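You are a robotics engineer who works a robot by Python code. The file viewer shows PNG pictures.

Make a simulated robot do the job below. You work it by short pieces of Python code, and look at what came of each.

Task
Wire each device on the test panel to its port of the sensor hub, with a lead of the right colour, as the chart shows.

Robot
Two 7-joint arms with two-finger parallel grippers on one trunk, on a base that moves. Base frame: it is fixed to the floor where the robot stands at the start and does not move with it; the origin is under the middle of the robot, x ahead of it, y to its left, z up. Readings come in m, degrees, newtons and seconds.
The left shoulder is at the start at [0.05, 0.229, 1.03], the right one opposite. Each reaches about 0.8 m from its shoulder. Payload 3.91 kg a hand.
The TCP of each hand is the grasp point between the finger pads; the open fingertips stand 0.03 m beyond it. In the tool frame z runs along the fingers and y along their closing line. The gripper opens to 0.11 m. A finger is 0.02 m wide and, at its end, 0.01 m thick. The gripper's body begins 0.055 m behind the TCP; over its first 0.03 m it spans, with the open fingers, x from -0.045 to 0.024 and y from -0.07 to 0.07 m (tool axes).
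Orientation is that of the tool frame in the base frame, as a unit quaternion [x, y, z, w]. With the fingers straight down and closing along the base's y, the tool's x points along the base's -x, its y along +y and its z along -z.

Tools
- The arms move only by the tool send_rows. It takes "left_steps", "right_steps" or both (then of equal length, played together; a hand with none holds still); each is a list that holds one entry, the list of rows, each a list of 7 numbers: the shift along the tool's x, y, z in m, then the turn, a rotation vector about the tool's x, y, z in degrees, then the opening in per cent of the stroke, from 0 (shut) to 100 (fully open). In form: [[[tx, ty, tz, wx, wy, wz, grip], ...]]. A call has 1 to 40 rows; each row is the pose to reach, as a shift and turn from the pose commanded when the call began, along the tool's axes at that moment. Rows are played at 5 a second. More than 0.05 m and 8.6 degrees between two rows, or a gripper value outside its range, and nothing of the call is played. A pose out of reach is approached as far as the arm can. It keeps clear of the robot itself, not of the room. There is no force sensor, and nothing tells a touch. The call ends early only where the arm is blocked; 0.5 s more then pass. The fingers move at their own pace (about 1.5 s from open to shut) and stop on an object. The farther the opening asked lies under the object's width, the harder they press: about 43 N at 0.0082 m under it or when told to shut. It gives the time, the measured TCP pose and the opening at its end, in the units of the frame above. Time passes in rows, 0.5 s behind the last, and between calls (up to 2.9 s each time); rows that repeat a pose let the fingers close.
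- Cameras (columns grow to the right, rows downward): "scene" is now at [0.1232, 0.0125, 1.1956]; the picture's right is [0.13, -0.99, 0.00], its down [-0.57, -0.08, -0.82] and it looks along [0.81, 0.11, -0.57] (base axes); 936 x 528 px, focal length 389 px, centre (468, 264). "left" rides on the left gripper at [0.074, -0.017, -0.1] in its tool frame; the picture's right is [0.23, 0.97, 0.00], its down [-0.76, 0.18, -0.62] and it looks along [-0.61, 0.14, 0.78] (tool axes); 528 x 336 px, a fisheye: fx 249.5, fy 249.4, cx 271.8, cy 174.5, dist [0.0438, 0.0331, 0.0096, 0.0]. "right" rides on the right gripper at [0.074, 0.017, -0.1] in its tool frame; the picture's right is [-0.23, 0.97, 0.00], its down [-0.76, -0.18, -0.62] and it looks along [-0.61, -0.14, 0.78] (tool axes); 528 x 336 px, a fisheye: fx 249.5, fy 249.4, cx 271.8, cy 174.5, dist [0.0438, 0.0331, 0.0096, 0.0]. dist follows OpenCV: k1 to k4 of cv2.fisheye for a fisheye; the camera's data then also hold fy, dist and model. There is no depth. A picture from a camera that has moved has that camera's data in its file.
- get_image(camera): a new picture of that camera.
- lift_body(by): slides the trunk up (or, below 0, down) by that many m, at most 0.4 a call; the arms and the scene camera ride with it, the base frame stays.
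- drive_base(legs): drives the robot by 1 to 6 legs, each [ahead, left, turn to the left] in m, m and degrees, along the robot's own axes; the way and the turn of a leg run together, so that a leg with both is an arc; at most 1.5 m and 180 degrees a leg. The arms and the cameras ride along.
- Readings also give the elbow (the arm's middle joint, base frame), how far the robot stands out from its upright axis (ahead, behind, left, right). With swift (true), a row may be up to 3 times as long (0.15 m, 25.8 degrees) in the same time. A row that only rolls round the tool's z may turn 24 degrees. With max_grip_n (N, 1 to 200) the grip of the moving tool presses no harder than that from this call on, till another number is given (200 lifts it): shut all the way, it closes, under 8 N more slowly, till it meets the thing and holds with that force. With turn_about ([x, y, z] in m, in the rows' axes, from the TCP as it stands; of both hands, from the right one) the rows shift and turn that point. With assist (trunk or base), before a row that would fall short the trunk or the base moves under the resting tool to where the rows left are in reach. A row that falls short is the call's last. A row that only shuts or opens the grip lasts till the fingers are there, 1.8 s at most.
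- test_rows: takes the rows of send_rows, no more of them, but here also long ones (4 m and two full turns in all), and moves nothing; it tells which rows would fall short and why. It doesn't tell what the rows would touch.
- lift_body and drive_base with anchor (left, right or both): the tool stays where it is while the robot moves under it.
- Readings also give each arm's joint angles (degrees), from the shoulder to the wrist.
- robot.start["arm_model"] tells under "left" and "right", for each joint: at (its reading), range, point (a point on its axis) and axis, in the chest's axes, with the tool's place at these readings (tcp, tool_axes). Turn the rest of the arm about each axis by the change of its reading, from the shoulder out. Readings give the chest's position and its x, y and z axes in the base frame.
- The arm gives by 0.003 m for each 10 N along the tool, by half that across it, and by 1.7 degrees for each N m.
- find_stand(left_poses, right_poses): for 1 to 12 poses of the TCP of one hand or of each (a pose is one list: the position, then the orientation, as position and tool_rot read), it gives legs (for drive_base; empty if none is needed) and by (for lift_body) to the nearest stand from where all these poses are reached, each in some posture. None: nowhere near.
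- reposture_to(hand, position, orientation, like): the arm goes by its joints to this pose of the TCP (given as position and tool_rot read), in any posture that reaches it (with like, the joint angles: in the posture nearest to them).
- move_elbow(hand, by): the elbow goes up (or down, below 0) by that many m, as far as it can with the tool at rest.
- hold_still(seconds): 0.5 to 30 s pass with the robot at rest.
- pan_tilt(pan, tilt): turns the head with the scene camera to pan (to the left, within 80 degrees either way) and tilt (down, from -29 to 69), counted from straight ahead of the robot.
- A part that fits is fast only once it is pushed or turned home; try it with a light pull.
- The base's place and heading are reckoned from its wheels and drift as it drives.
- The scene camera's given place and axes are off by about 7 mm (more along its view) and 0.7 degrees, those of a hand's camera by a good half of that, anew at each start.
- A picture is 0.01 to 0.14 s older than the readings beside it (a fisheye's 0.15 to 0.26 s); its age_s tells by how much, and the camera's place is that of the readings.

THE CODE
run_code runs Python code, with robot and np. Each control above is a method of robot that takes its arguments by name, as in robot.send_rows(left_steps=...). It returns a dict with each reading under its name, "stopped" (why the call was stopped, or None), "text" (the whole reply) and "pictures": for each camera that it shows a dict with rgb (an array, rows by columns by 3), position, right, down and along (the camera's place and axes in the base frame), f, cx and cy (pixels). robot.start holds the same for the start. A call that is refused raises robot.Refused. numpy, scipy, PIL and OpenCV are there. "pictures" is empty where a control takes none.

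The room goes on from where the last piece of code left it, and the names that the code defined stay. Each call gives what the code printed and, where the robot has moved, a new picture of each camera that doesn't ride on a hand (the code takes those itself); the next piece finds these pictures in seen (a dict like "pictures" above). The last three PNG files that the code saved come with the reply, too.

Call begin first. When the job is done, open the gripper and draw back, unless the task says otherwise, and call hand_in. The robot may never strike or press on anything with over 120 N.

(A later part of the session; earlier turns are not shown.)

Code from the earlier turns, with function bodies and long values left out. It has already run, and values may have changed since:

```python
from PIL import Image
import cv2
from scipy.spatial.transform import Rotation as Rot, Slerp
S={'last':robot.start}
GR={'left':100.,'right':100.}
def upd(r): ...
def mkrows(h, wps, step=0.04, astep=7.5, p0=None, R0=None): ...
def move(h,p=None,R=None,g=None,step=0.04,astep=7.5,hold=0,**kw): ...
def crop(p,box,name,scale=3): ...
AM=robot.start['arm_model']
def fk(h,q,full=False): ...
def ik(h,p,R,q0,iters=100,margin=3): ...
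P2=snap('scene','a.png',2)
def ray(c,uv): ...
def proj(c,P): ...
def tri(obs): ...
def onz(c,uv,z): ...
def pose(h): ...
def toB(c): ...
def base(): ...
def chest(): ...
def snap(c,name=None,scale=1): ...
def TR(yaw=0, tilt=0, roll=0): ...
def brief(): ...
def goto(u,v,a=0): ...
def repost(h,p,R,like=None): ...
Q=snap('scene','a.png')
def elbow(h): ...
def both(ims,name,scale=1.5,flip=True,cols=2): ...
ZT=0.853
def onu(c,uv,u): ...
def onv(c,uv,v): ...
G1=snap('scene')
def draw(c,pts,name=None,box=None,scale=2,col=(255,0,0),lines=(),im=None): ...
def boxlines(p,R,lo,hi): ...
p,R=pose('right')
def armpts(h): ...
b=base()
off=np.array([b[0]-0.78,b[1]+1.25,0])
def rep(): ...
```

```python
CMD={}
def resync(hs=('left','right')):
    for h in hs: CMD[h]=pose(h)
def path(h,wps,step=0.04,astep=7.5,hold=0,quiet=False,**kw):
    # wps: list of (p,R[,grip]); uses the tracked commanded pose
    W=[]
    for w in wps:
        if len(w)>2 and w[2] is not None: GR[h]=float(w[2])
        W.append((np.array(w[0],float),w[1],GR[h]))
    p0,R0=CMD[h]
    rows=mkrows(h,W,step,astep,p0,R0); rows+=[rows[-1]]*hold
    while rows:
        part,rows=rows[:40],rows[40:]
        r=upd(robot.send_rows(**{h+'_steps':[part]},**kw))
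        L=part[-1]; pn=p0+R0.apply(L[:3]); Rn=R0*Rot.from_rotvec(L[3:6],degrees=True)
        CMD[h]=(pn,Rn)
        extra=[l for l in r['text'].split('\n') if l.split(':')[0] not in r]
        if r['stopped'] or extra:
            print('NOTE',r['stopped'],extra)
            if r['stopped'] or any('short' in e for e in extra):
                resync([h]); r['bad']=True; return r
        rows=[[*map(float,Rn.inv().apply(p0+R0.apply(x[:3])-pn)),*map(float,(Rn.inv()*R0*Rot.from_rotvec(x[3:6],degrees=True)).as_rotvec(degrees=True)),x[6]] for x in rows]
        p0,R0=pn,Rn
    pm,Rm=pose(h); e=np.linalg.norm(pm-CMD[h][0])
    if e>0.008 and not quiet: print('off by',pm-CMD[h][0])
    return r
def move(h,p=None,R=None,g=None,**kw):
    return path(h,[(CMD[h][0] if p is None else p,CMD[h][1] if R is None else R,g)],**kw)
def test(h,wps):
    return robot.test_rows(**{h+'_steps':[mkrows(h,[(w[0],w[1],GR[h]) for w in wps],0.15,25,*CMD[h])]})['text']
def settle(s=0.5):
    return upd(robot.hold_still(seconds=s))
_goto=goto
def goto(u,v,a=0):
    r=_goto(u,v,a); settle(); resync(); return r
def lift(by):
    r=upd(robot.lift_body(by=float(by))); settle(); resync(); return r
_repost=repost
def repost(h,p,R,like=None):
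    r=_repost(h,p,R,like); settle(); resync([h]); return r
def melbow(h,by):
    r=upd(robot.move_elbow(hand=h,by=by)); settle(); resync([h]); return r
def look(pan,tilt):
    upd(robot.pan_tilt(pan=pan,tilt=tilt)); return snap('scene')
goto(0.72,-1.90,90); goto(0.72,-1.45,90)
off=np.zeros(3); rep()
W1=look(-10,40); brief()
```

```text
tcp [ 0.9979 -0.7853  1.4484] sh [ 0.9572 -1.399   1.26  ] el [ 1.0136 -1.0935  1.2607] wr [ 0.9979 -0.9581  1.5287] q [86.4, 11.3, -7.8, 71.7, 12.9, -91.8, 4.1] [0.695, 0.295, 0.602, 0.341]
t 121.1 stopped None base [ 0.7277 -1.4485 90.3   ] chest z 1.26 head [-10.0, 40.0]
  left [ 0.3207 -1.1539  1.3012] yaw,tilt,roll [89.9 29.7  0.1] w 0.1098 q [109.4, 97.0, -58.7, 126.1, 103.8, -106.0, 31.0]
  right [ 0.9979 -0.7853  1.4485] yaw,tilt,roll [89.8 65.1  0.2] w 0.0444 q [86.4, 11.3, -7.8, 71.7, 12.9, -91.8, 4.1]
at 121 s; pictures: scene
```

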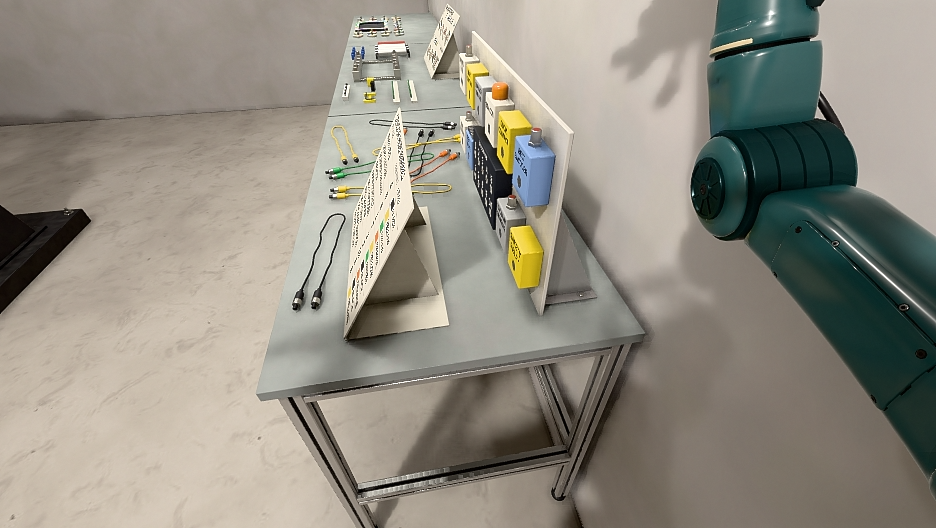

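```python
for n,uv in dict(tBR=(644,333),tFR=(258,393),panBRf=(539,315),panBRb=(544,314),g1=(596,296),chFR=(346,339),chBR=(448,325)).items(): print(n,onz(W1,uv,ZT))
print('wall',onz(W1,(581,522),0),onz(W1,(574,498),0))
print('panTR',onz(W1,(574,132),1.225),'panTL',onz(W1,(474,31),1.225))
move('right',[1.02,-0.80,1.30],TR(90,40),hold=2); rep()
H1=snap('right','a.png',2)
```

```text
tBR [ 1.1459 -0.9208  0.853 ]
tFR [ 0.467  -0.9316  0.853 ]
panBRf [ 0.9669 -0.8446  0.853 ]
panBRb [ 0.9773 -0.8437  0.853 ]
g1 [ 1.0984 -0.8138  0.853 ]
chFR [ 0.5998 -0.8422  0.853 ]
chBR [ 0.7886 -0.8402  0.853 ]
wall [ 1.1662 -0.9797  0.    ] [ 1.1701 -0.9105  0.    ]
panTR [ 0.9613 -0.8672  1.225 ] panTL [ 0.9603 -0.1532  1.225 ]
tcp [ 1.0203 -0.7994  1.3018] sh [ 0.957  -1.3992  1.2601] el [ 1.0273 -1.1015  1.2065] wr [ 1.0187 -0.9211  1.4468] q [76.0, 13.9, -7.3, 72.0, 15.9, -106.9, 2.7] [0.676, 0.295, 0.602, 0.356]
at 122 s; pictures: scene, a.png
```

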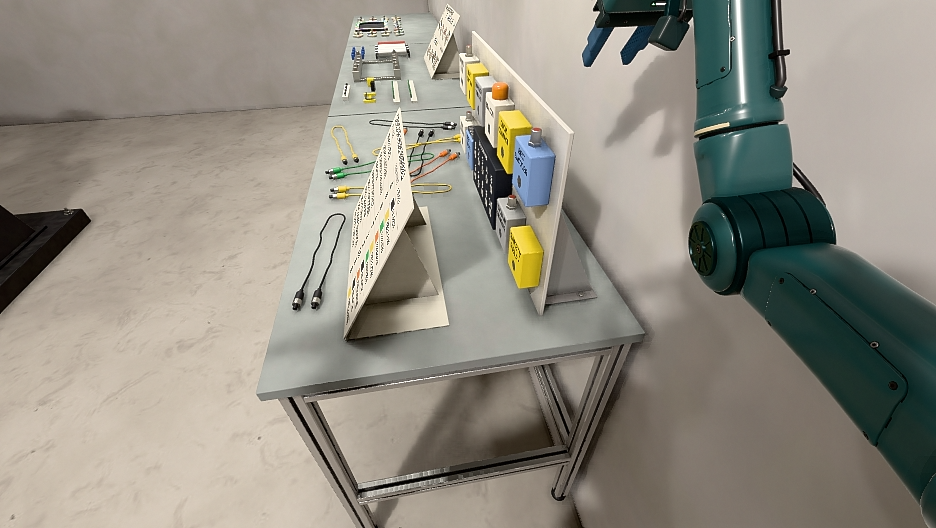

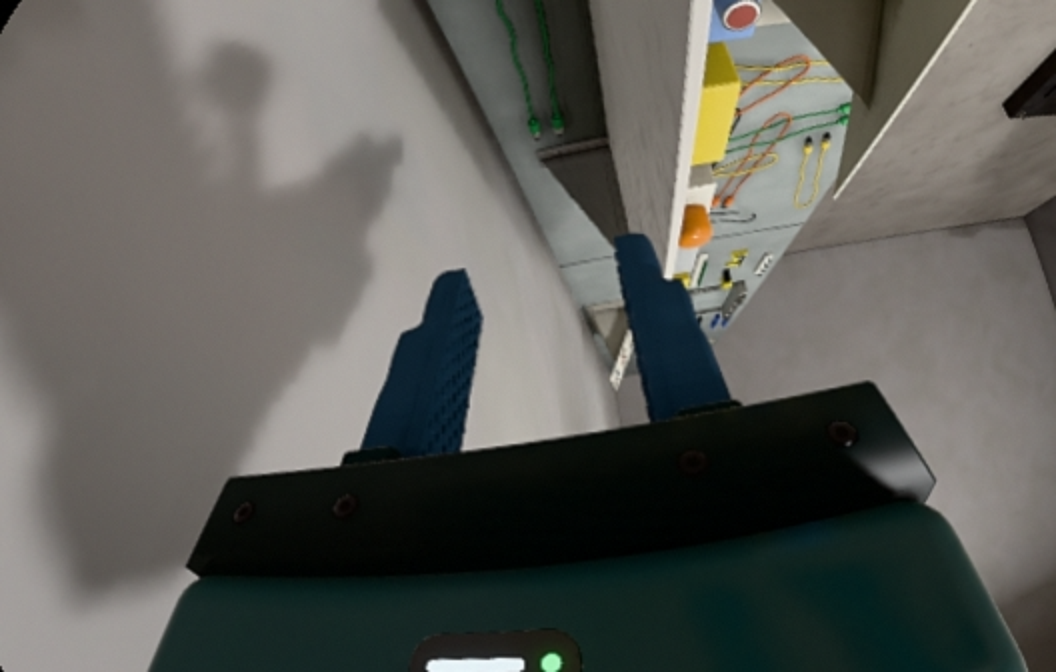

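```python
for n,uv in dict(pb1=(590,20),pb2=(607,135),tb1=(430,5),tb2=(558,265),c1=(500,10),c2=(541,10),p1=(534,126),p2=(557,120),gus=(538,156)).items(): print(n,onz(H1,np.array(uv)/2,ZT))
for n,uv in dict(top1=(691,5),top2=(665,270),topf=(711,5)).items(): print(n,onz(H1,np.array(uv)/2,1.225))
goto(0.75,-1.27,90); rep(); brief()
```

```text
pb1 [ 0.9556 -0.4817  0.853 ]
pb2 [ 0.9521 -0.2338  0.853 ]
tb1 [ 1.1246 -0.562   0.853 ]
tb2 [1.1134 0.2917 0.853 ]
c1 [ 1.054  -0.5277  0.853 ]
c2 [ 1.0093 -0.5131  0.853 ]
p1 [ 1.0603 -0.2973  0.853 ]
p2 [ 1.0243 -0.2994  0.853 ]
gus [ 1.0698 -0.2149  0.853 ]
top1 [ 0.9647 -0.8215  1.225 ]
top2 [ 0.962  -0.6055  1.225 ]
topf [ 0.959  -0.8205  1.225 ]
tcp [ 1.0387 -0.6192  1.3003] sh [ 0.9786 -1.2188  1.2608] el [ 1.0482 -0.9208  1.2072] wr [ 1.0394 -0.7396  1.4469] q [76.0, 13.9, -7.3, 71.8, 15.8, -106.9, 2.8] [0.677, 0.295, 0.602, 0.356]
t 124.9 stopped None base [ 0.7485 -1.2712 90.4   ] chest z 1.2608 head [-10.0, 40.1]
  left [ 0.3409 -0.9753  1.3009] yaw,tilt,roll [90.2 29.7  0.2] w 0.1098 q [109.4, 97.0, -58.7, 126.1, 103.8, -106.0, 31.0]
  right [ 1.0387 -0.6192  1.3003] yaw,tilt,roll [90.1 39.8 -0.1] w 0.0444 q [76.0, 13.9, -7.3, 71.8, 15.8, -106.9, 2.8]
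at 125 s; pictures: scene
```

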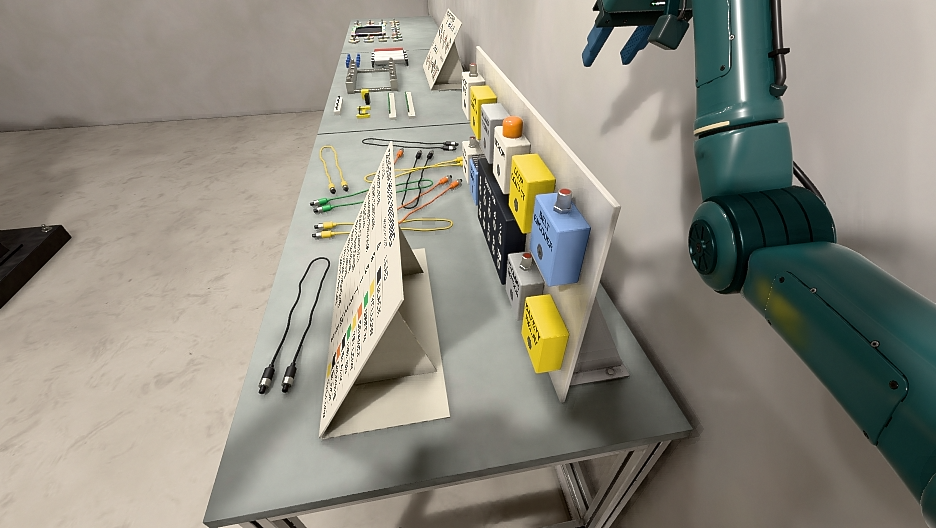

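```python
move('right',[1.05,-0.60,1.20],TR(90,35),g=36,step=0.02,hold=2); rep(); a=snap('right')
move('right',[1.05,-0.595,1.08],TR(90,28),step=0.02,hold=2); rep(); b=snap('right')
both([a,b],'a.png',1.5,flip=False)
```

```text
tcp [ 1.05   -0.5994  1.1993] sh [ 0.9786 -1.2187  1.2608] el [ 1.0527 -0.9346  1.1593] wr [ 1.051  -0.7073  1.3561] q [66.5, 14.7, -6.9, 69.1, 16.1, -99.6, 1.4] [0.695, 0.295, 0.602, 0.362]
tcp [ 1.0491 -0.593   1.0806] sh [ 0.9786 -1.2188  1.2608] el [ 1.0478 -0.952   1.1174] wr [ 1.0495 -0.6813  1.248 ] q [57.9, 13.8, -7.7, 62.5, 15.6, -91.7, 0.7] [0.698, 0.295, 0.602, 0.361]
at 129 s; pictures: scene, a.png
```

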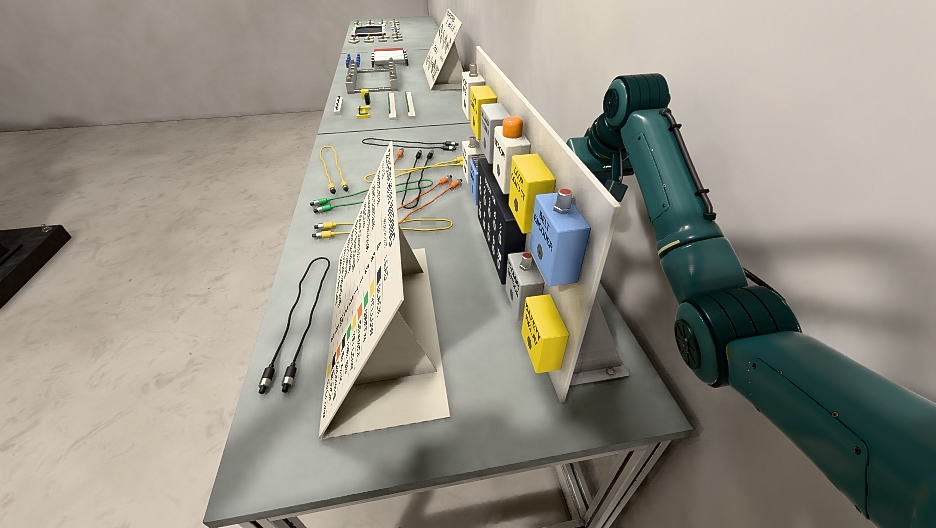

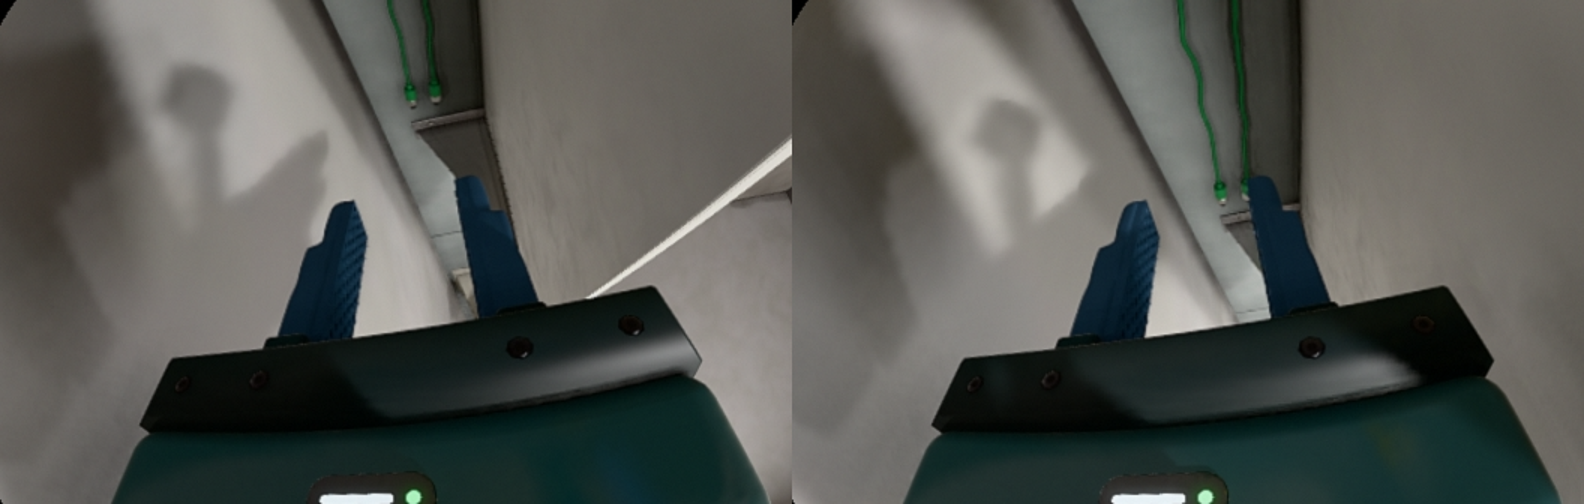

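```python
H2=b
move('right',[1.05,-0.59,0.98],TR(90,25),step=0.02,hold=2); rep(); H3=snap('right')
move('right',[1.05,-0.588,0.925],TR(90,25),step=0.015,hold=2); rep(); H4=snap('right')
both([H3,H4],'a.png',2,flip=False,cols=1)
```

```text
tcp [ 1.0494 -0.5885  0.9815] sh [ 0.9786 -1.2188  1.2608] el [ 1.0414 -0.9645  1.0938] wr [ 1.0501 -0.6697  1.1523] q [52.9, 12.6, -8.3, 52.8, 14.9, -79.8, -0.8] [0.701, 0.295, 0.602, 0.362]
tcp [ 1.0505 -0.5863  0.9252] sh [ 0.9786 -1.2188  1.2608] el [ 1.036  -0.9681  1.0865] wr [ 1.0504 -0.668   1.0976] q [51.4, 11.6, -8.5, 45.0, 14.7, -70.6, -2.0] [0.703, 0.295, 0.602, 0.362]
at 132 s; pictures: scene, a.png
```

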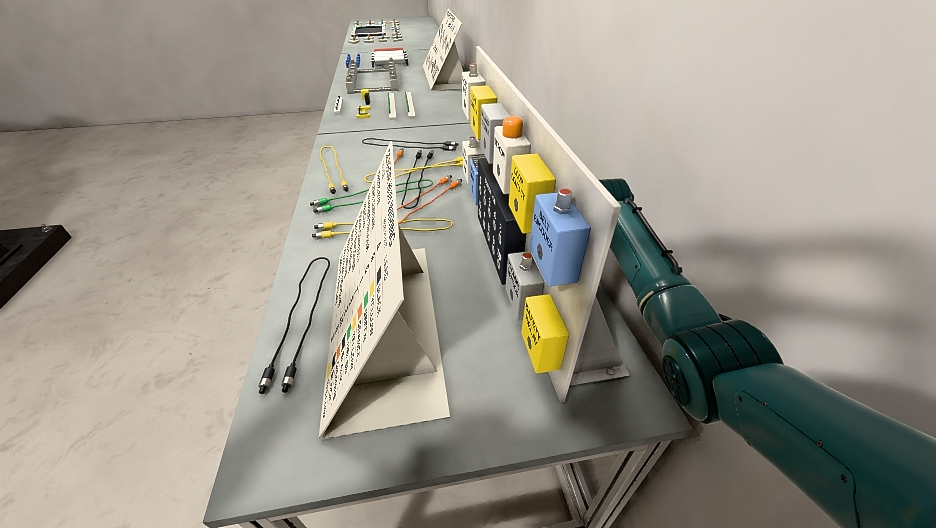

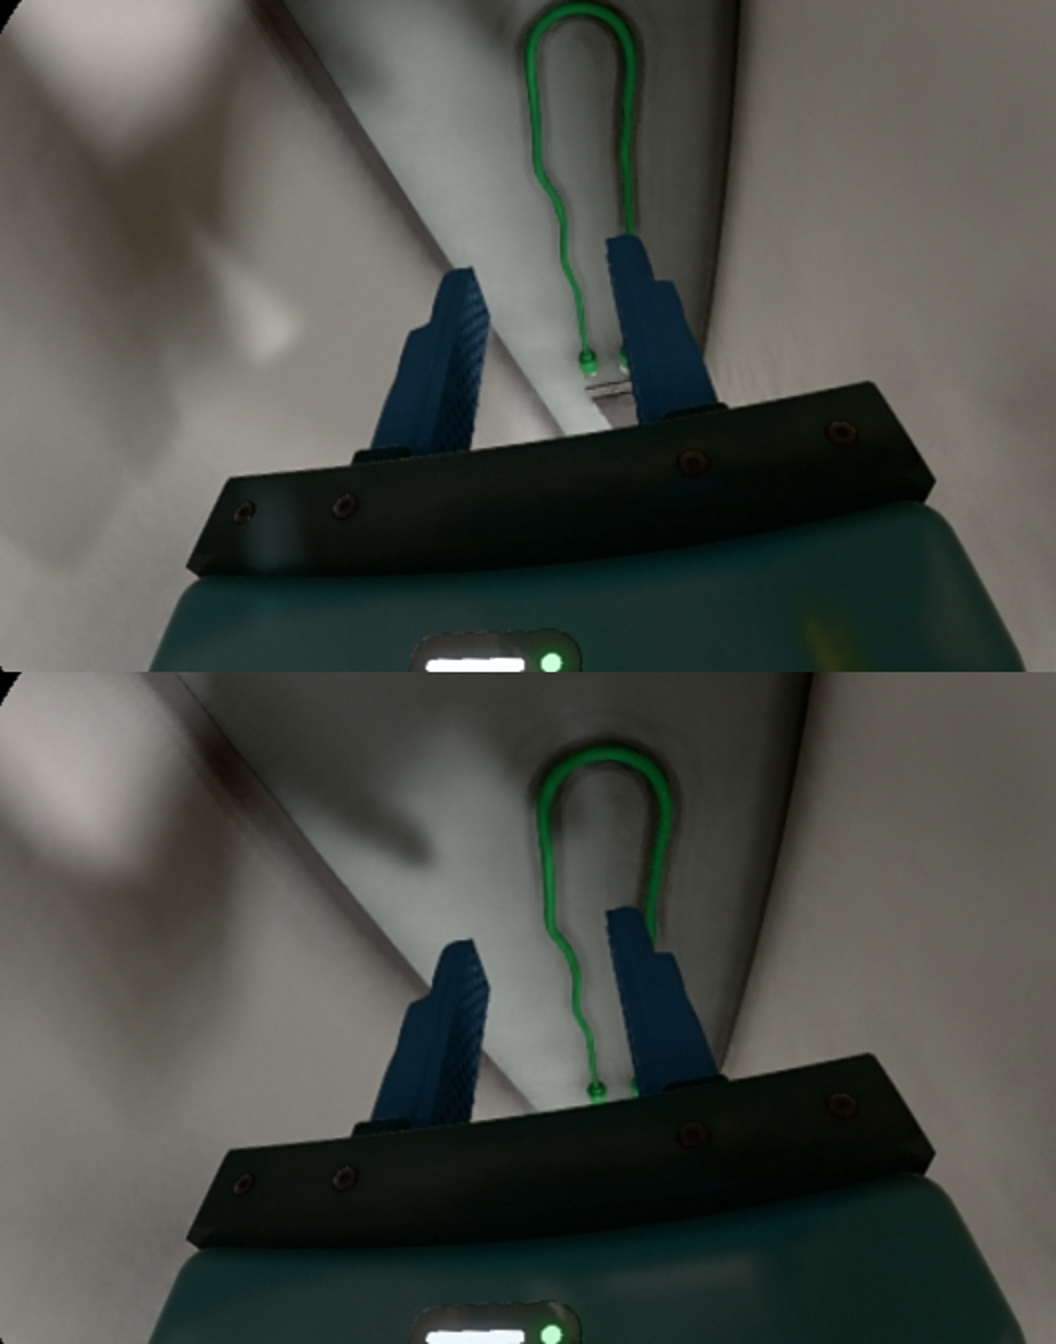

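```python
o=np.array([0,672])
print(tri([(H3,np.array((580,9))/2),(H4,(np.array((608,753))-o)/2)]))
print(tri([(H3,np.array((539,172))/2),(H4,(np.array((551,928))-o)/2)]))
for uv in [(545,812),(547,870),(551,928),(576,980),(665,810),(651,920)]: print(onz(H4,(np.array(uv)-o)/2,0.856))
print(onz(H4,(np.array((185,680))-o)/2,0.853),onz(H4,(np.array((810,700))-o)/2,0.853))
p,R=H4['tcp'],H4['R']; w=H4['w']
for s in (1,-1):
    for x in (0.01,-0.01): print(s,x,proj(H4,p+R.apply([x,s*w/2,0.03]))*2+o)
```

```text
(array([ 1.0198, -0.6043,  0.851 ]), [0.2, 0.25])
(array([ 1.0533, -0.5262,  0.8544]), [0.02, 0.03])
[ 1.0428 -0.5902  0.856 ]
[ 1.0476 -0.5632  0.856 ]
[ 1.053  -0.5282  0.856 ]
[ 1.0492 -0.4822  0.856 ]
[ 1.0036 -0.5811  0.856 ]
[ 1.0103 -0.5205  0.856 ]
[ 1.1226 -0.668   0.853 ] [ 0.9566 -0.6146  0.853 ]
1 0.01 [603.6002 907.4121]
1 -0.01 [613.9874 964.5363]
-1 0.01 [472.8382 934.6381]
-1 -0.01 [491.815  988.0986]
at 132 s; pictures: none, as the robot has not moved
```

```python
move('right',[1.047,-0.59,0.892],TR(90,22),g=28,step=0.012,hold=2); rep()
for z in [0.887,0.884,0.882,0.8805,0.879]:
    move('right',[1.047,-0.59,z],TR(90,22),hold=2); p,R=pose('right'); print(z,p-CMD['right'][0],np.degrees((CMD['right'][1].inv()*R).as_rotvec()))
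H5=snap('right','a.png',2)
```

```text
tcp [ 1.0459 -0.5893  0.8927] sh [ 0.9786 -1.2188  1.2608] el [ 1.0278 -0.9588  1.0981] wr [ 1.0473 -0.6602  1.0686] q [54.2, 10.1, -9.0, 34.3, 14.5, -66.1, -3.2] [0.7, 0.295, 0.602, 0.359]
0.887 [ 0.001  -0.0001 -0.0006] [-0.1845  0.0213  0.1017]
0.884 [0.0005 0.0003 0.0017] [-0.0744 -0.0307  0.1758]
0.882 [ 0.0001 -0.0007 -0.0003] [-0.0744 -0.0307  0.1758]
0.8805 [0.0005 0.0003 0.0003] [-0.0744 -0.0307  0.1758]
0.879 [0.0005 0.0002 0.0017] [-0.0003 -0.1079  0.0659]
at 136 s; pictures: scene, a.png
```

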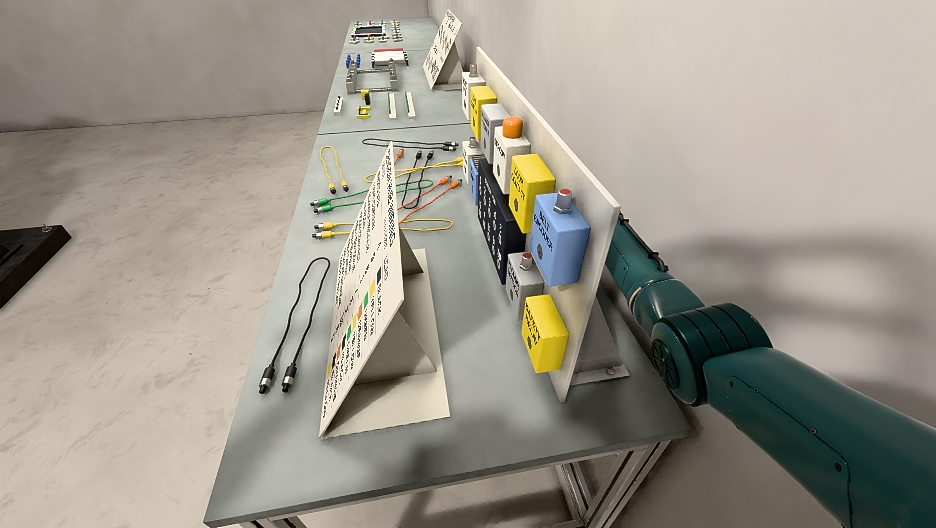

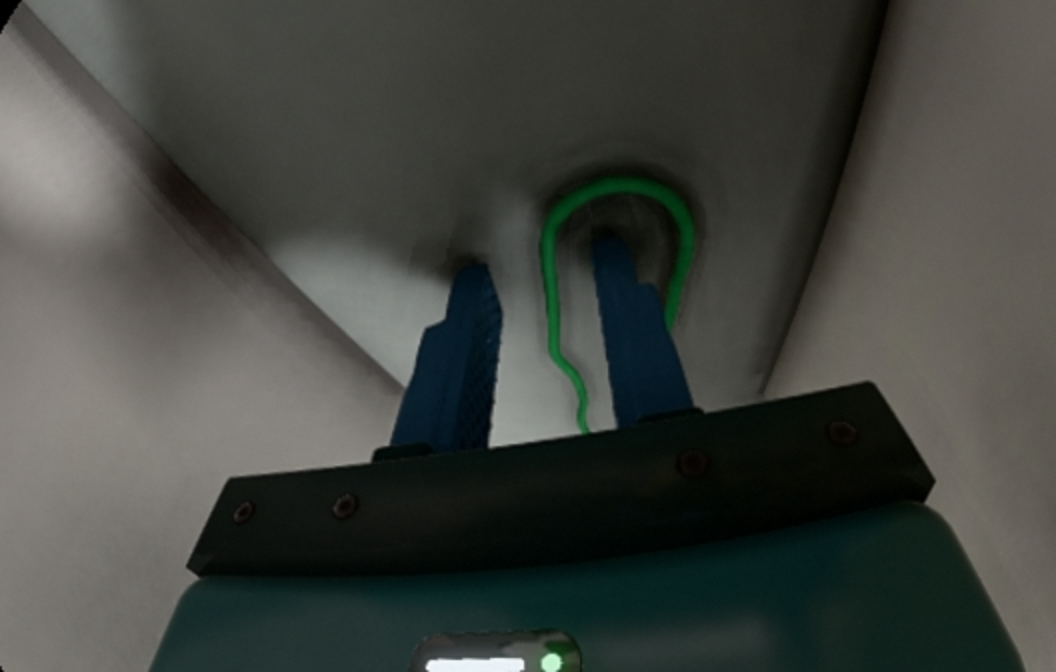

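```python
move('right',[1.047,-0.59,0.8805],hold=1)
move('right',g=0,hold=3); print(S['last']['right_width'])
move('right',[1.049,-0.59,0.95],TR(90,25),step=0.015,hold=1); print(S['last']['right_width']); rep()
H6=snap('right','a.png',2)
```

```text
0.0027
0.0027
tcp [ 1.0486 -0.5893  0.9485] sh [ 0.9789 -1.2193  1.2603] el [ 1.0386 -0.9678  1.088 ] wr [ 1.0501 -0.6693  1.1216] q [51.8, 12.0, -8.3, 49.0, 14.5, -75.4, -1.2] [0.701, 0.295, 0.602, 0.361]
at 140 s; pictures: scene, a.png
```

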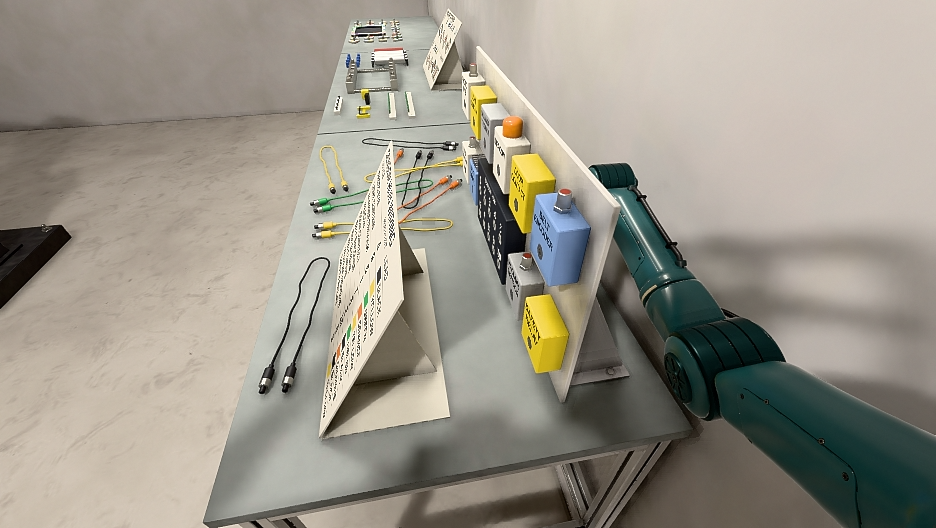

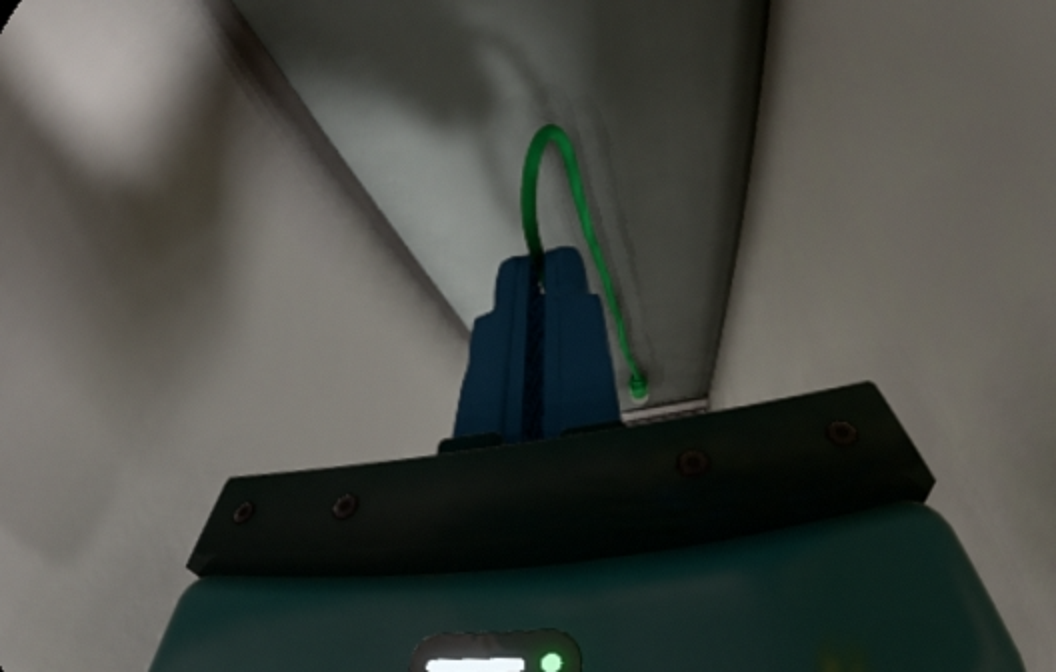

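```python
print('lamp bracket',onu(G1,(472,100),1.145))
path('right',[([1.05,-0.593,1.08],TR(90,28)),([1.05,-0.60,1.20],TR(90,35)),([1.04,-0.61,1.30],TR(90,42))],step=0.02); rep()
path('right',[([1.04,-0.62,1.48],TR(90,62))],step=0.02,hold=3); rep(); print(S['last']['right_width'])
X=look(-15,20)
```

```text
lamp bracket [1.145  1.0106 2.3137]
tcp [ 1.0394 -0.6082  1.3011] sh [ 0.9789 -1.2194  1.2603] el [ 1.0475 -0.9216  1.2046] wr [ 1.0397 -0.736   1.441 ] q [75.6, 13.7, -7.2, 71.1, 15.4, -103.7, 2.4] [0.687, 0.295, 0.602, 0.355]
tcp [ 1.0406 -0.6191  1.4817] sh [ 0.9789 -1.2193  1.2603] el [ 1.0423 -0.9177  1.2992] wr [ 1.0409 -0.7872  1.57  ] q [93.6, 12.7, -7.1, 65.3, 14.2, -95.9, 1.2] [0.681, 0.295, 0.602, 0.352]
0.0026
at 148 s; pictures: scene
```

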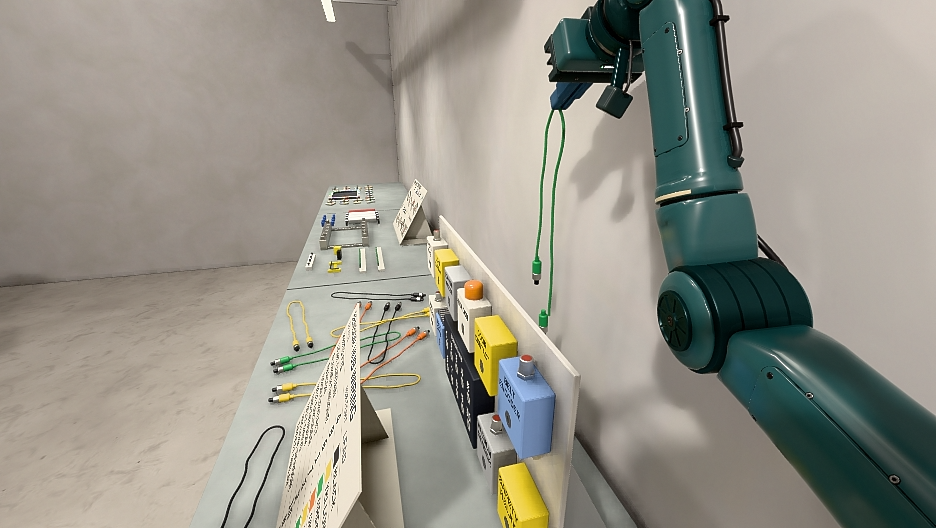

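```python
ZT=0.850
goto(0.745,-1.85,90); goto(0.40,-1.85,90)
def ortho(c,u0,u1,v0,v1,res=0.0015,z=None,grid=0.1,name=None,marks=()):
    z=ZT if z is None else z
    us=np.arange(u1,u0,-res); vs=np.arange(v1,v0,-res)
    V,U=np.meshgrid(vs,us); P=np.stack([U,V,np.full_like(U,z)],-1)
    q=proj(c,P).astype(np.float32); ok=((P-c['position'])@c['along'])>0.01; q[~ok]=-10
    im=cv2.remap(np.ascontiguousarray(c['rgb']),q[...,0],q[...,1],cv2.INTER_CUBIC)
    if grid:
        ov=im.copy()
        for u in np.arange(np.ceil(u0/grid)*grid,u1,grid):
            y=int(round((u1-u)/res)); cv2.line(ov,(0,y),(im.shape[1],y),(0,0,255),1); cv2.putText(im,'%.2f'%u,(2,y-2),0,0.45,(200,0,0),1)
        for v in np.arange(np.ceil(v0/grid)*grid,v1,grid):
            x=int(round((v1-v)/res)); cv2.line(ov,(x,0),(x,im.shape[0]),(0,0,255),1); cv2.putText(im,'%.2f'%v,(x+2,12),0,0.45,(200,0,0),1)
        im=cv2.addWeighted(im,0.75,ov,0.25,0)
    for m in marks: cv2.circle(im,(int(round((v1-m[1])/res)),int(round((u1-m[0])/res))),3,(255,0,255),-1)
    if name: Image.fromarray(im).save(name)
    return im
ortho(toB(P2),0.42,1.16,-1.0,0.75,name='a.png',z=0.855);
```

```text
at 160 s; pictures: scene, a.png
```

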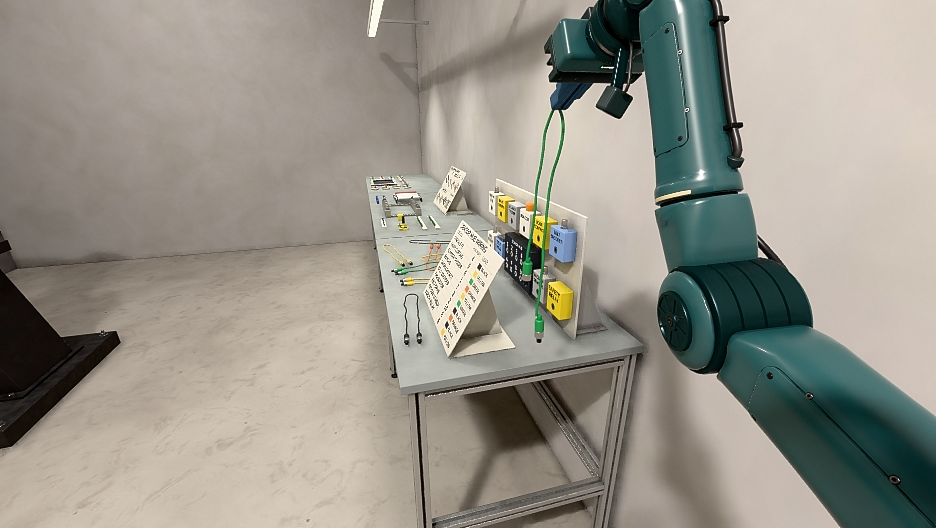

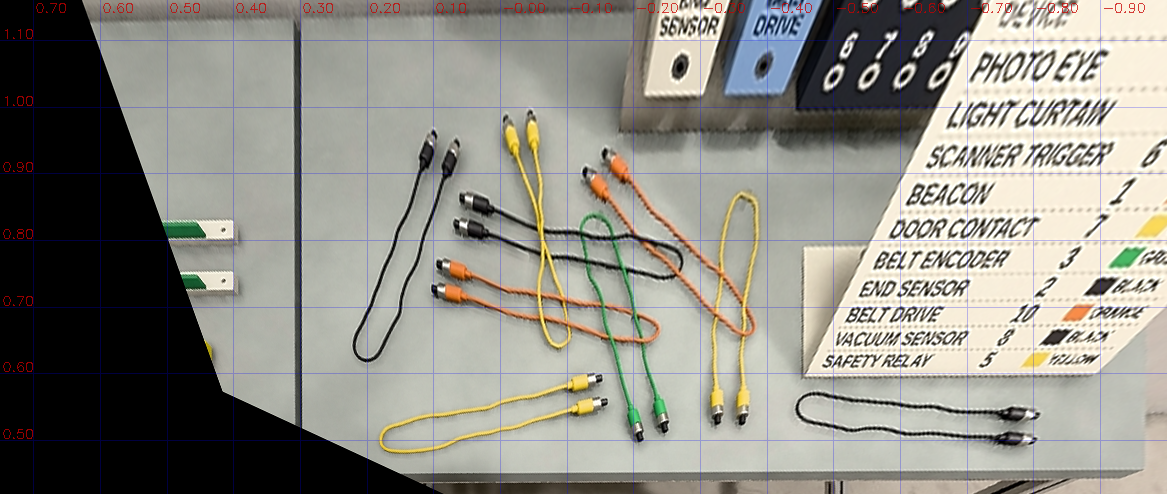

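```python
print('black base',onz(toB(seen['scene']),(120,340),0.05))
b=base()
move('right',[b[0]+0.30,b[1]+0.50,1.42],TR(90,62),step=0.02)
goto(0.03,-1.85,90); goto(0.03,-1.85,0); 
goto(0.03,-0.8,0); goto(0.03,0.45,0)
X=look(15,32); brief()
```

```text
black base [-1.277   1.1277  0.05  ]
STOPPED stopped in leg 1: the robot was blocked (the scanner: something stands in the base's way); the commanded pose is now the measured one
STOPPED stopped in leg 1: the robot was blocked (the scanner: something stands in the base's way); the commanded pose is now the measured one
t 197.6 stopped None base [ 0.031   0.4376 -0.4   ] chest z 1.2623 head [14.9, 32.0]
  left [0.3325 0.841  1.3003] yaw,tilt,roll [-0.7 29.7  0. ] w 0.1098 q [109.3, 97.3, -58.9, 126.4, 103.7, -105.7, 30.9]
  right [0.5302 0.1353 1.4194] yaw,tilt,roll [-1.2 62.   0.1] w 0.002 q [77.4, 32.4, -11.4, 110.2, 37.7, -115.5, 22.3]
at 198 s; pictures: scene
```

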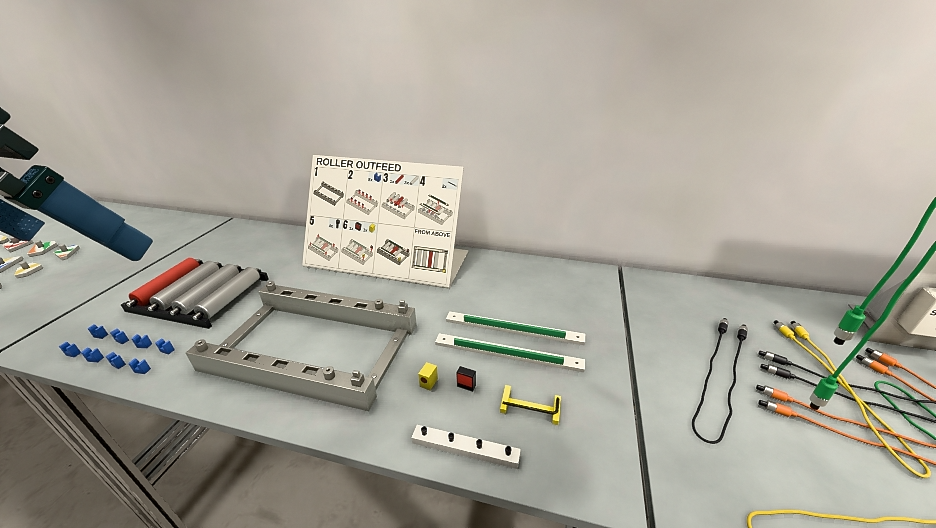

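```python
goto(0.14,0.45,0)
X=look(-10,40)
ortho(X,0.42,1.16,-0.3,0.9,name='a.png',z=0.853)
print(test('right',[([0.90,0.25,1.33],TR(0,58)),([0.54,0.25,0.90],TR(0,25))]))
brief()
```

```text
every row is in reach
t 204.0 stopped None base [ 0.1384  0.4463 -0.6   ] chest z 1.2625 head [-10.1, 40.0]
  left [0.4411 0.8532 1.3015] yaw,tilt,roll [-0.8 29.9  0.1] w 0.1098 q [109.3, 97.3, -58.9, 126.4, 103.7, -105.7, 30.9]
  right [0.6385 0.1453 1.421 ] yaw,tilt,roll [-1.2 62.   0.1] w 0.002 q [77.4, 32.4, -11.4, 110.2, 37.7, -115.5, 22.3]
at 204 s; pictures: scene, a.png
```

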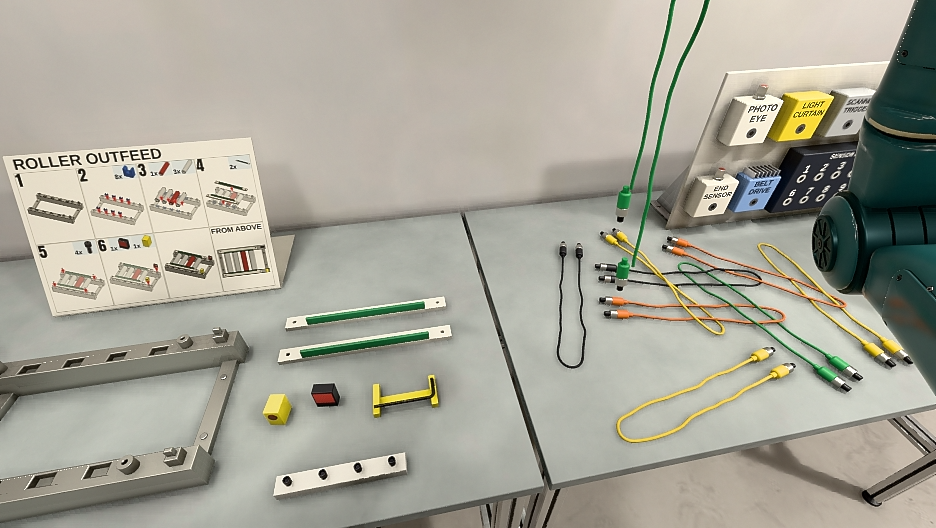

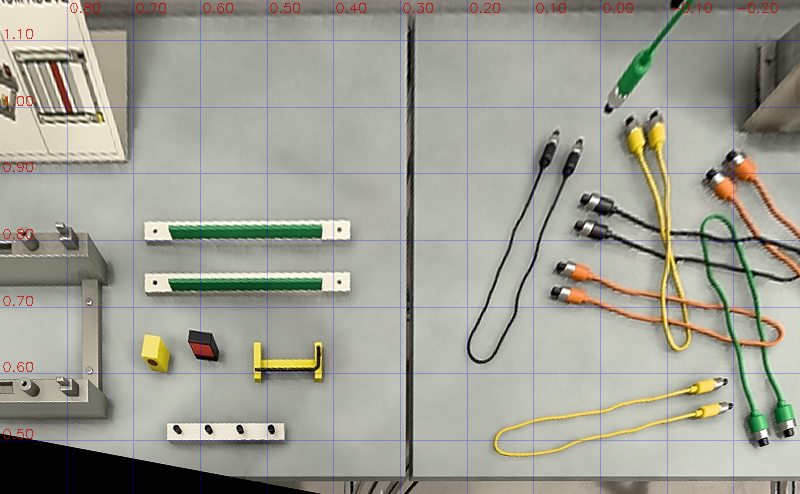

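```python
move('right',[0.89,0.215,1.33],TR(0,58),step=0.02,hold=10)
path('right',[([0.885,0.215,1.26],TR(0,52)),([0.86,0.215,1.225],TR(0,50))],step=0.01,hold=1)
X=snap('scene')
```

```text
at 215 s; pictures: scene
```

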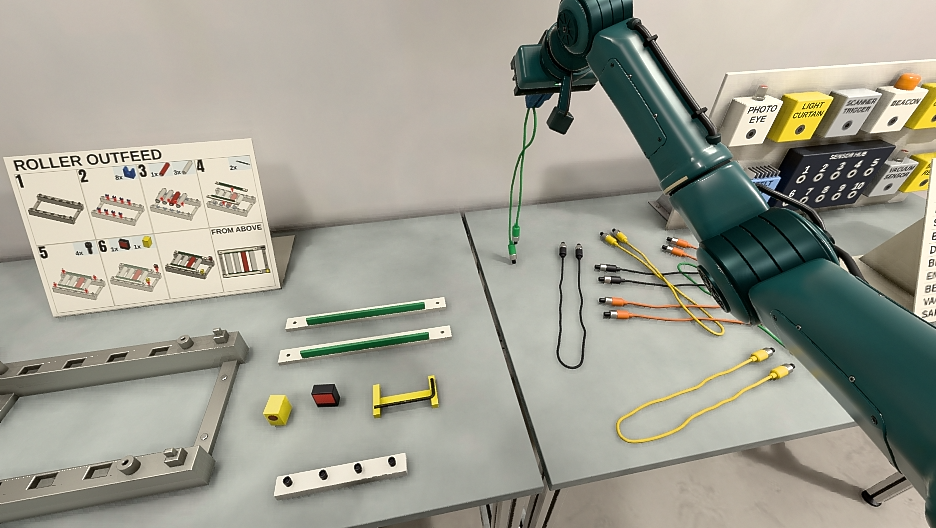

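```python
path('right',[([0.80,0.218,1.17],TR(0,45)),([0.66,0.232,1.02],TR(0,35)),([0.545,0.245,0.895],TR(0,25))],step=0.014,hold=1)
X=snap('right','a.png',1.5); brief()
```

```text
t 225.3 stopped None base [ 0.1384  0.4463 -0.6   ] chest z 1.2629 head [-10.1, 40.0]
  left [0.441  0.8531 1.3016] yaw,tilt,roll [-0.8 29.9  0.1] w 0.1098 q [109.3, 97.4, -59.0, 126.4, 103.7, -105.6, 30.9]
  right [0.5446 0.2451 0.8933] yaw,tilt,roll [-0.1 25.1 -0. ] w 0.0024 q [10.8, 37.3, -35.9, 119.6, 19.6, -84.5, 44.5]
at 225 s; pictures: scene, a.png
```

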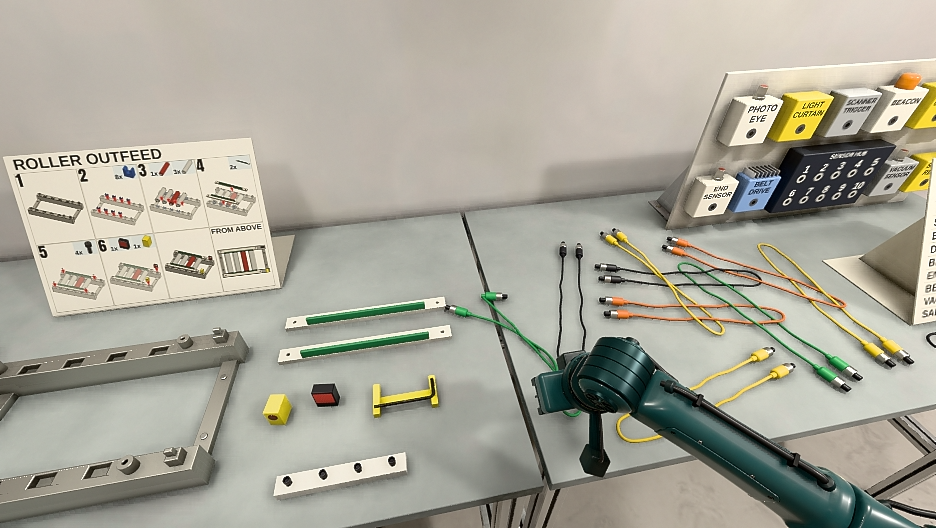

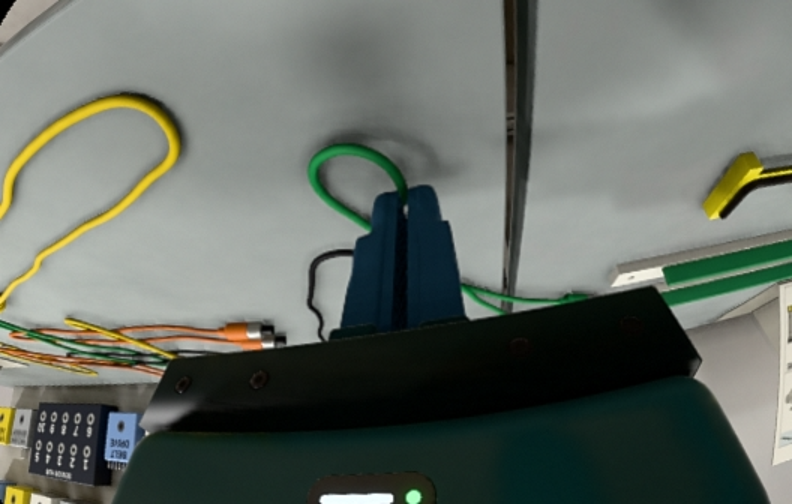

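```python
move('right',[0.545,0.245,0.885],hold=1)
move('right',g=25,hold=1)
move('right',[0.53,0.22,1.00],TR(0,25),step=0.025)
move('right',[0.50,0.10,1.25],TR(0,45),g=40)
a=look(-10,40); b=look(-80,20)
both([a,b],'a.png',1,flip=False,cols=1)
```

```text
at 233 s; pictures: scene, a.png
```

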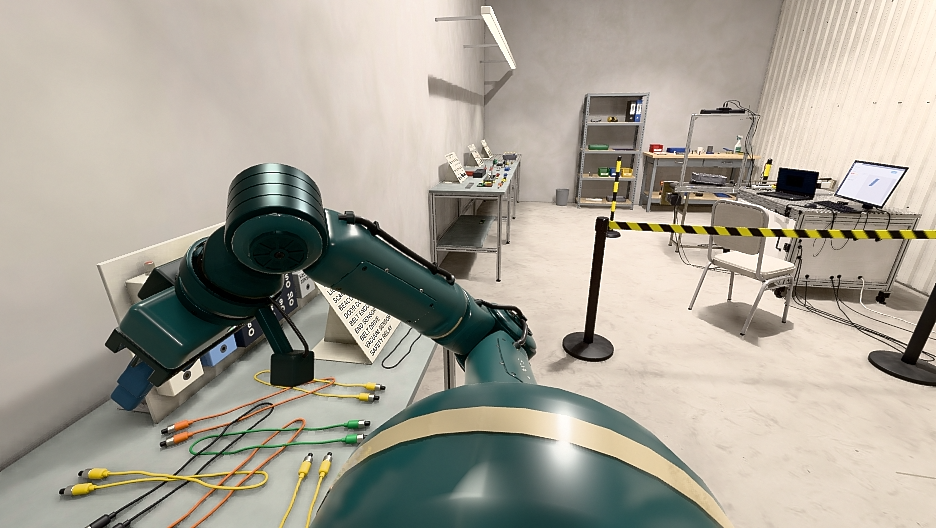

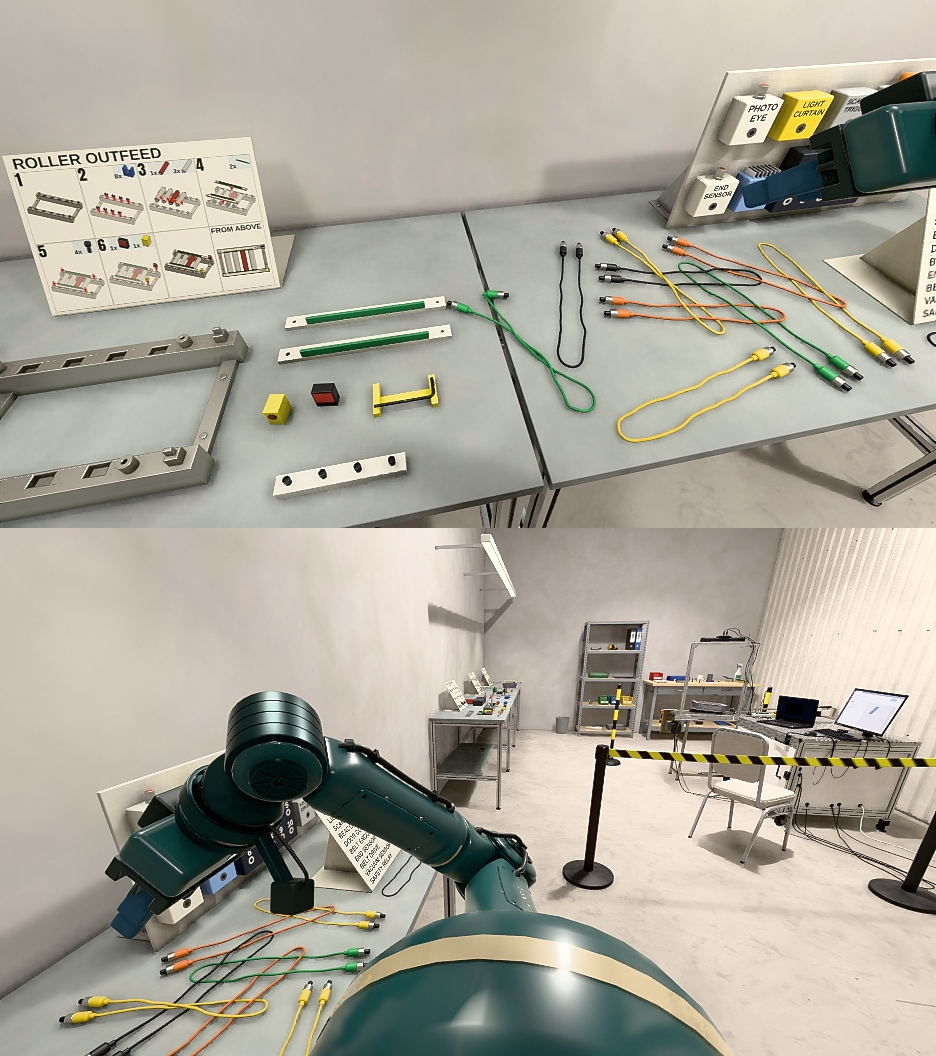

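```python
def stance(u,v,a,z=1.26):
    return np.array([u,v,z]),Rot.from_euler('z',a,degrees=True)
def ikB(h,p,R,q0,st=None,**kw):
    cp,cR=chest() if st is None else st
    return ik(h,cR.inv().apply(np.array(p)-cp),cR.inv()*R,q0,**kw)
def margin(h,q):
    rng=np.array(AM[h]['range']); return float(np.min(np.minimum(q-rng[:,0],rng[:,1]-q)))
def sols(h,p,R,st=None,n=25,show=True):
    rs=np.random.RandomState(0); out=[]
    cp,cR=chest() if st is None else st
    for i in range(n):
        q0=np.array([rs.uniform(20,130),rs.uniform(10,80),rs.uniform(-120,0),rs.uniform(30,110),rs.uniform(0,130),rs.uniform(-110,-40),rs.uniform(-120,120)])
        q,ok=ikB(h,p,R,q0,st)
        if ok: out.append((margin(h,q),q,cp+cR.apply(fk(h,q,True)[2][3])))
    out.sort(key=lambda x:-x[0])
    if show:
        for m,q,e in out[:3]: print('  m %.0f'%m,np.round(q),'elbow',e)
        if not out: print('  none')
    return out
for a in (0,25,40):
  for ro in (0,20):
    for yaw in (0,180):
        R=TR(0,-29)*Rot.from_euler('y',0)*Rot.from_euler('z',90+yaw,degrees=True)
        R=Rot.from_rotvec(np.array([-0.875,0,0.484])*np.radians(-ro))*R
        print(a,ro,yaw,R.apply([0,0,1]),R.apply([1,0,0])); sols('right',[0.74,-0.665,1.113],R,stance(0.14,-0.62,a),n=10)
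```

```text
0 0 0 [-0.4848  0.     -0.8746] [-0.  1.  0.]
  none
0 0 180 [-0.4848  0.     -0.8746] [ 0. -1. -0.]
  none
0 20 0 [-0.4556  0.342  -0.8219] [0.1655 0.9397 0.2993]
  none
0 20 180 [-0.4556  0.342  -0.8219] [-0.1655 -0.9397 -0.2993]
  none
25 0 0 [-0.4848  0.     -0.8746] [-0.  1.  0.]
  m 4 [  96.   35.  -99.   51.  117. -111.  133.] elbow [ 0.5897 -0.843   1.2835]
  m 3 [  94.   36.  -94.   51.  113. -112.  134.] elbow [ 0.5901 -0.8435  1.2762]
  m 3 [  94.   36.  -94.   51.  113. -112.  134.] elbow [ 0.5901 -0.8435  1.2762]
25 0 180 [-0.4848  0.     -0.8746] [ 0. -1. -0.]
  m 3 [  94.   35.  -94.   51.  113. -112.  -46.] elbow [ 0.5901 -0.8434  1.2762]
  m 3 [  94.   35.  -94.   51.  113. -112.  -46.] elbow [ 0.5901 -0.8434  1.2762]
  m 3 [  94.   35.  -94.   51.  113. -112.  -46.] elbow [ 0.5901 -0.8434  1.2762]
25 20 0 [-0.4556  0.342  -0.8219] [0.1655 0.9397 0.2993]
  m 16 [ 92.  46. -91.  59. 125. -99. 136.] elbow [ 0.5783 -0.8999  1.2657]
  m 14 [  88.   46.  -84.   59.  121. -101.  138.] elbow [ 0.5784 -0.8994  1.2545]
  m 3 [  73.   42.  -53.   59.  102. -112.  142.] elbow [ 0.5772 -0.884   1.2019]
25 20 180 [-0.4556  0.342  -0.8219] [-0.1655 -0.9397 -0.2993]
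  m 16 [ 92.  46. -91.  59. 125. -99. -44.] elbow [ 0.5782 -0.9     1.2665]
  m 13 [  87.   46.  -81.   59.  119. -102.  -42.] elbow [ 0.5785 -0.8988  1.2495]
  m 9 [  80.   45.  -69.   59.  112. -106.  -40.] elbow [ 0.5783 -0.8946  1.2286]
40 0 0 [-0.4848  0.     -0.8746] [-0.  1.  0.]
  m 4 [  94.   64.  -93.   72.  114. -111.  142.] elbow [ 0.6157 -0.8736  1.2701]
  m 4 [  93.   64.  -90.   72.  113. -111.  143.] elbow [ 0.6158 -0.8736  1.2668]
40 0 180 [-0.4848  0.     -0.8746] [ 0. -1. -0.]
  m 4 [  94.   64.  -93.   72.  114. -111.  -38.] elbow [ 0.6157 -0.8735  1.2701]
  m 4 [  93.   64.  -91.   72.  113. -111.  -38.] elbow [ 0.6158 -0.8736  1.2673]
  m 3 [  91.   64.  -87.   72.  112. -112.  -37.] elbow [ 0.616  -0.8733  1.2624]
40 20 0 [-0.4556  0.342  -0.8219] [0.1655 0.9397 0.2993]
  m 18 [ 91.  74. -90.  77. 124. -97. 141.] elbow [ 0.5935 -0.9203  1.2619]
  m 17 [ 86.  74. -83.  77. 123. -98. 142.] elbow [ 0.5936 -0.92    1.2555]
  m 3 [  50.   65.  -30.   77.  105. -112.  148.] elbow [ 0.5938 -0.9004  1.1843]
40 20 180 [-0.4556  0.342  -0.8219] [-0.1655 -0.9397 -0.2993]
  m 19 [ 96.  74. -96.  77. 126. -96. -40.] elbow [ 0.5936 -0.92    1.2682]
  m 19 [ 95.  74. -95.  77. 126. -96. -40.] elbow [ 0.5936 -0.92    1.2679]
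  m 14 [  76.   73.  -70.   77.  119. -101.  -37.] elbow [ 0.594  -0.9184  1.2411]
at 233 s; pictures: none, as the robot has not moved
```

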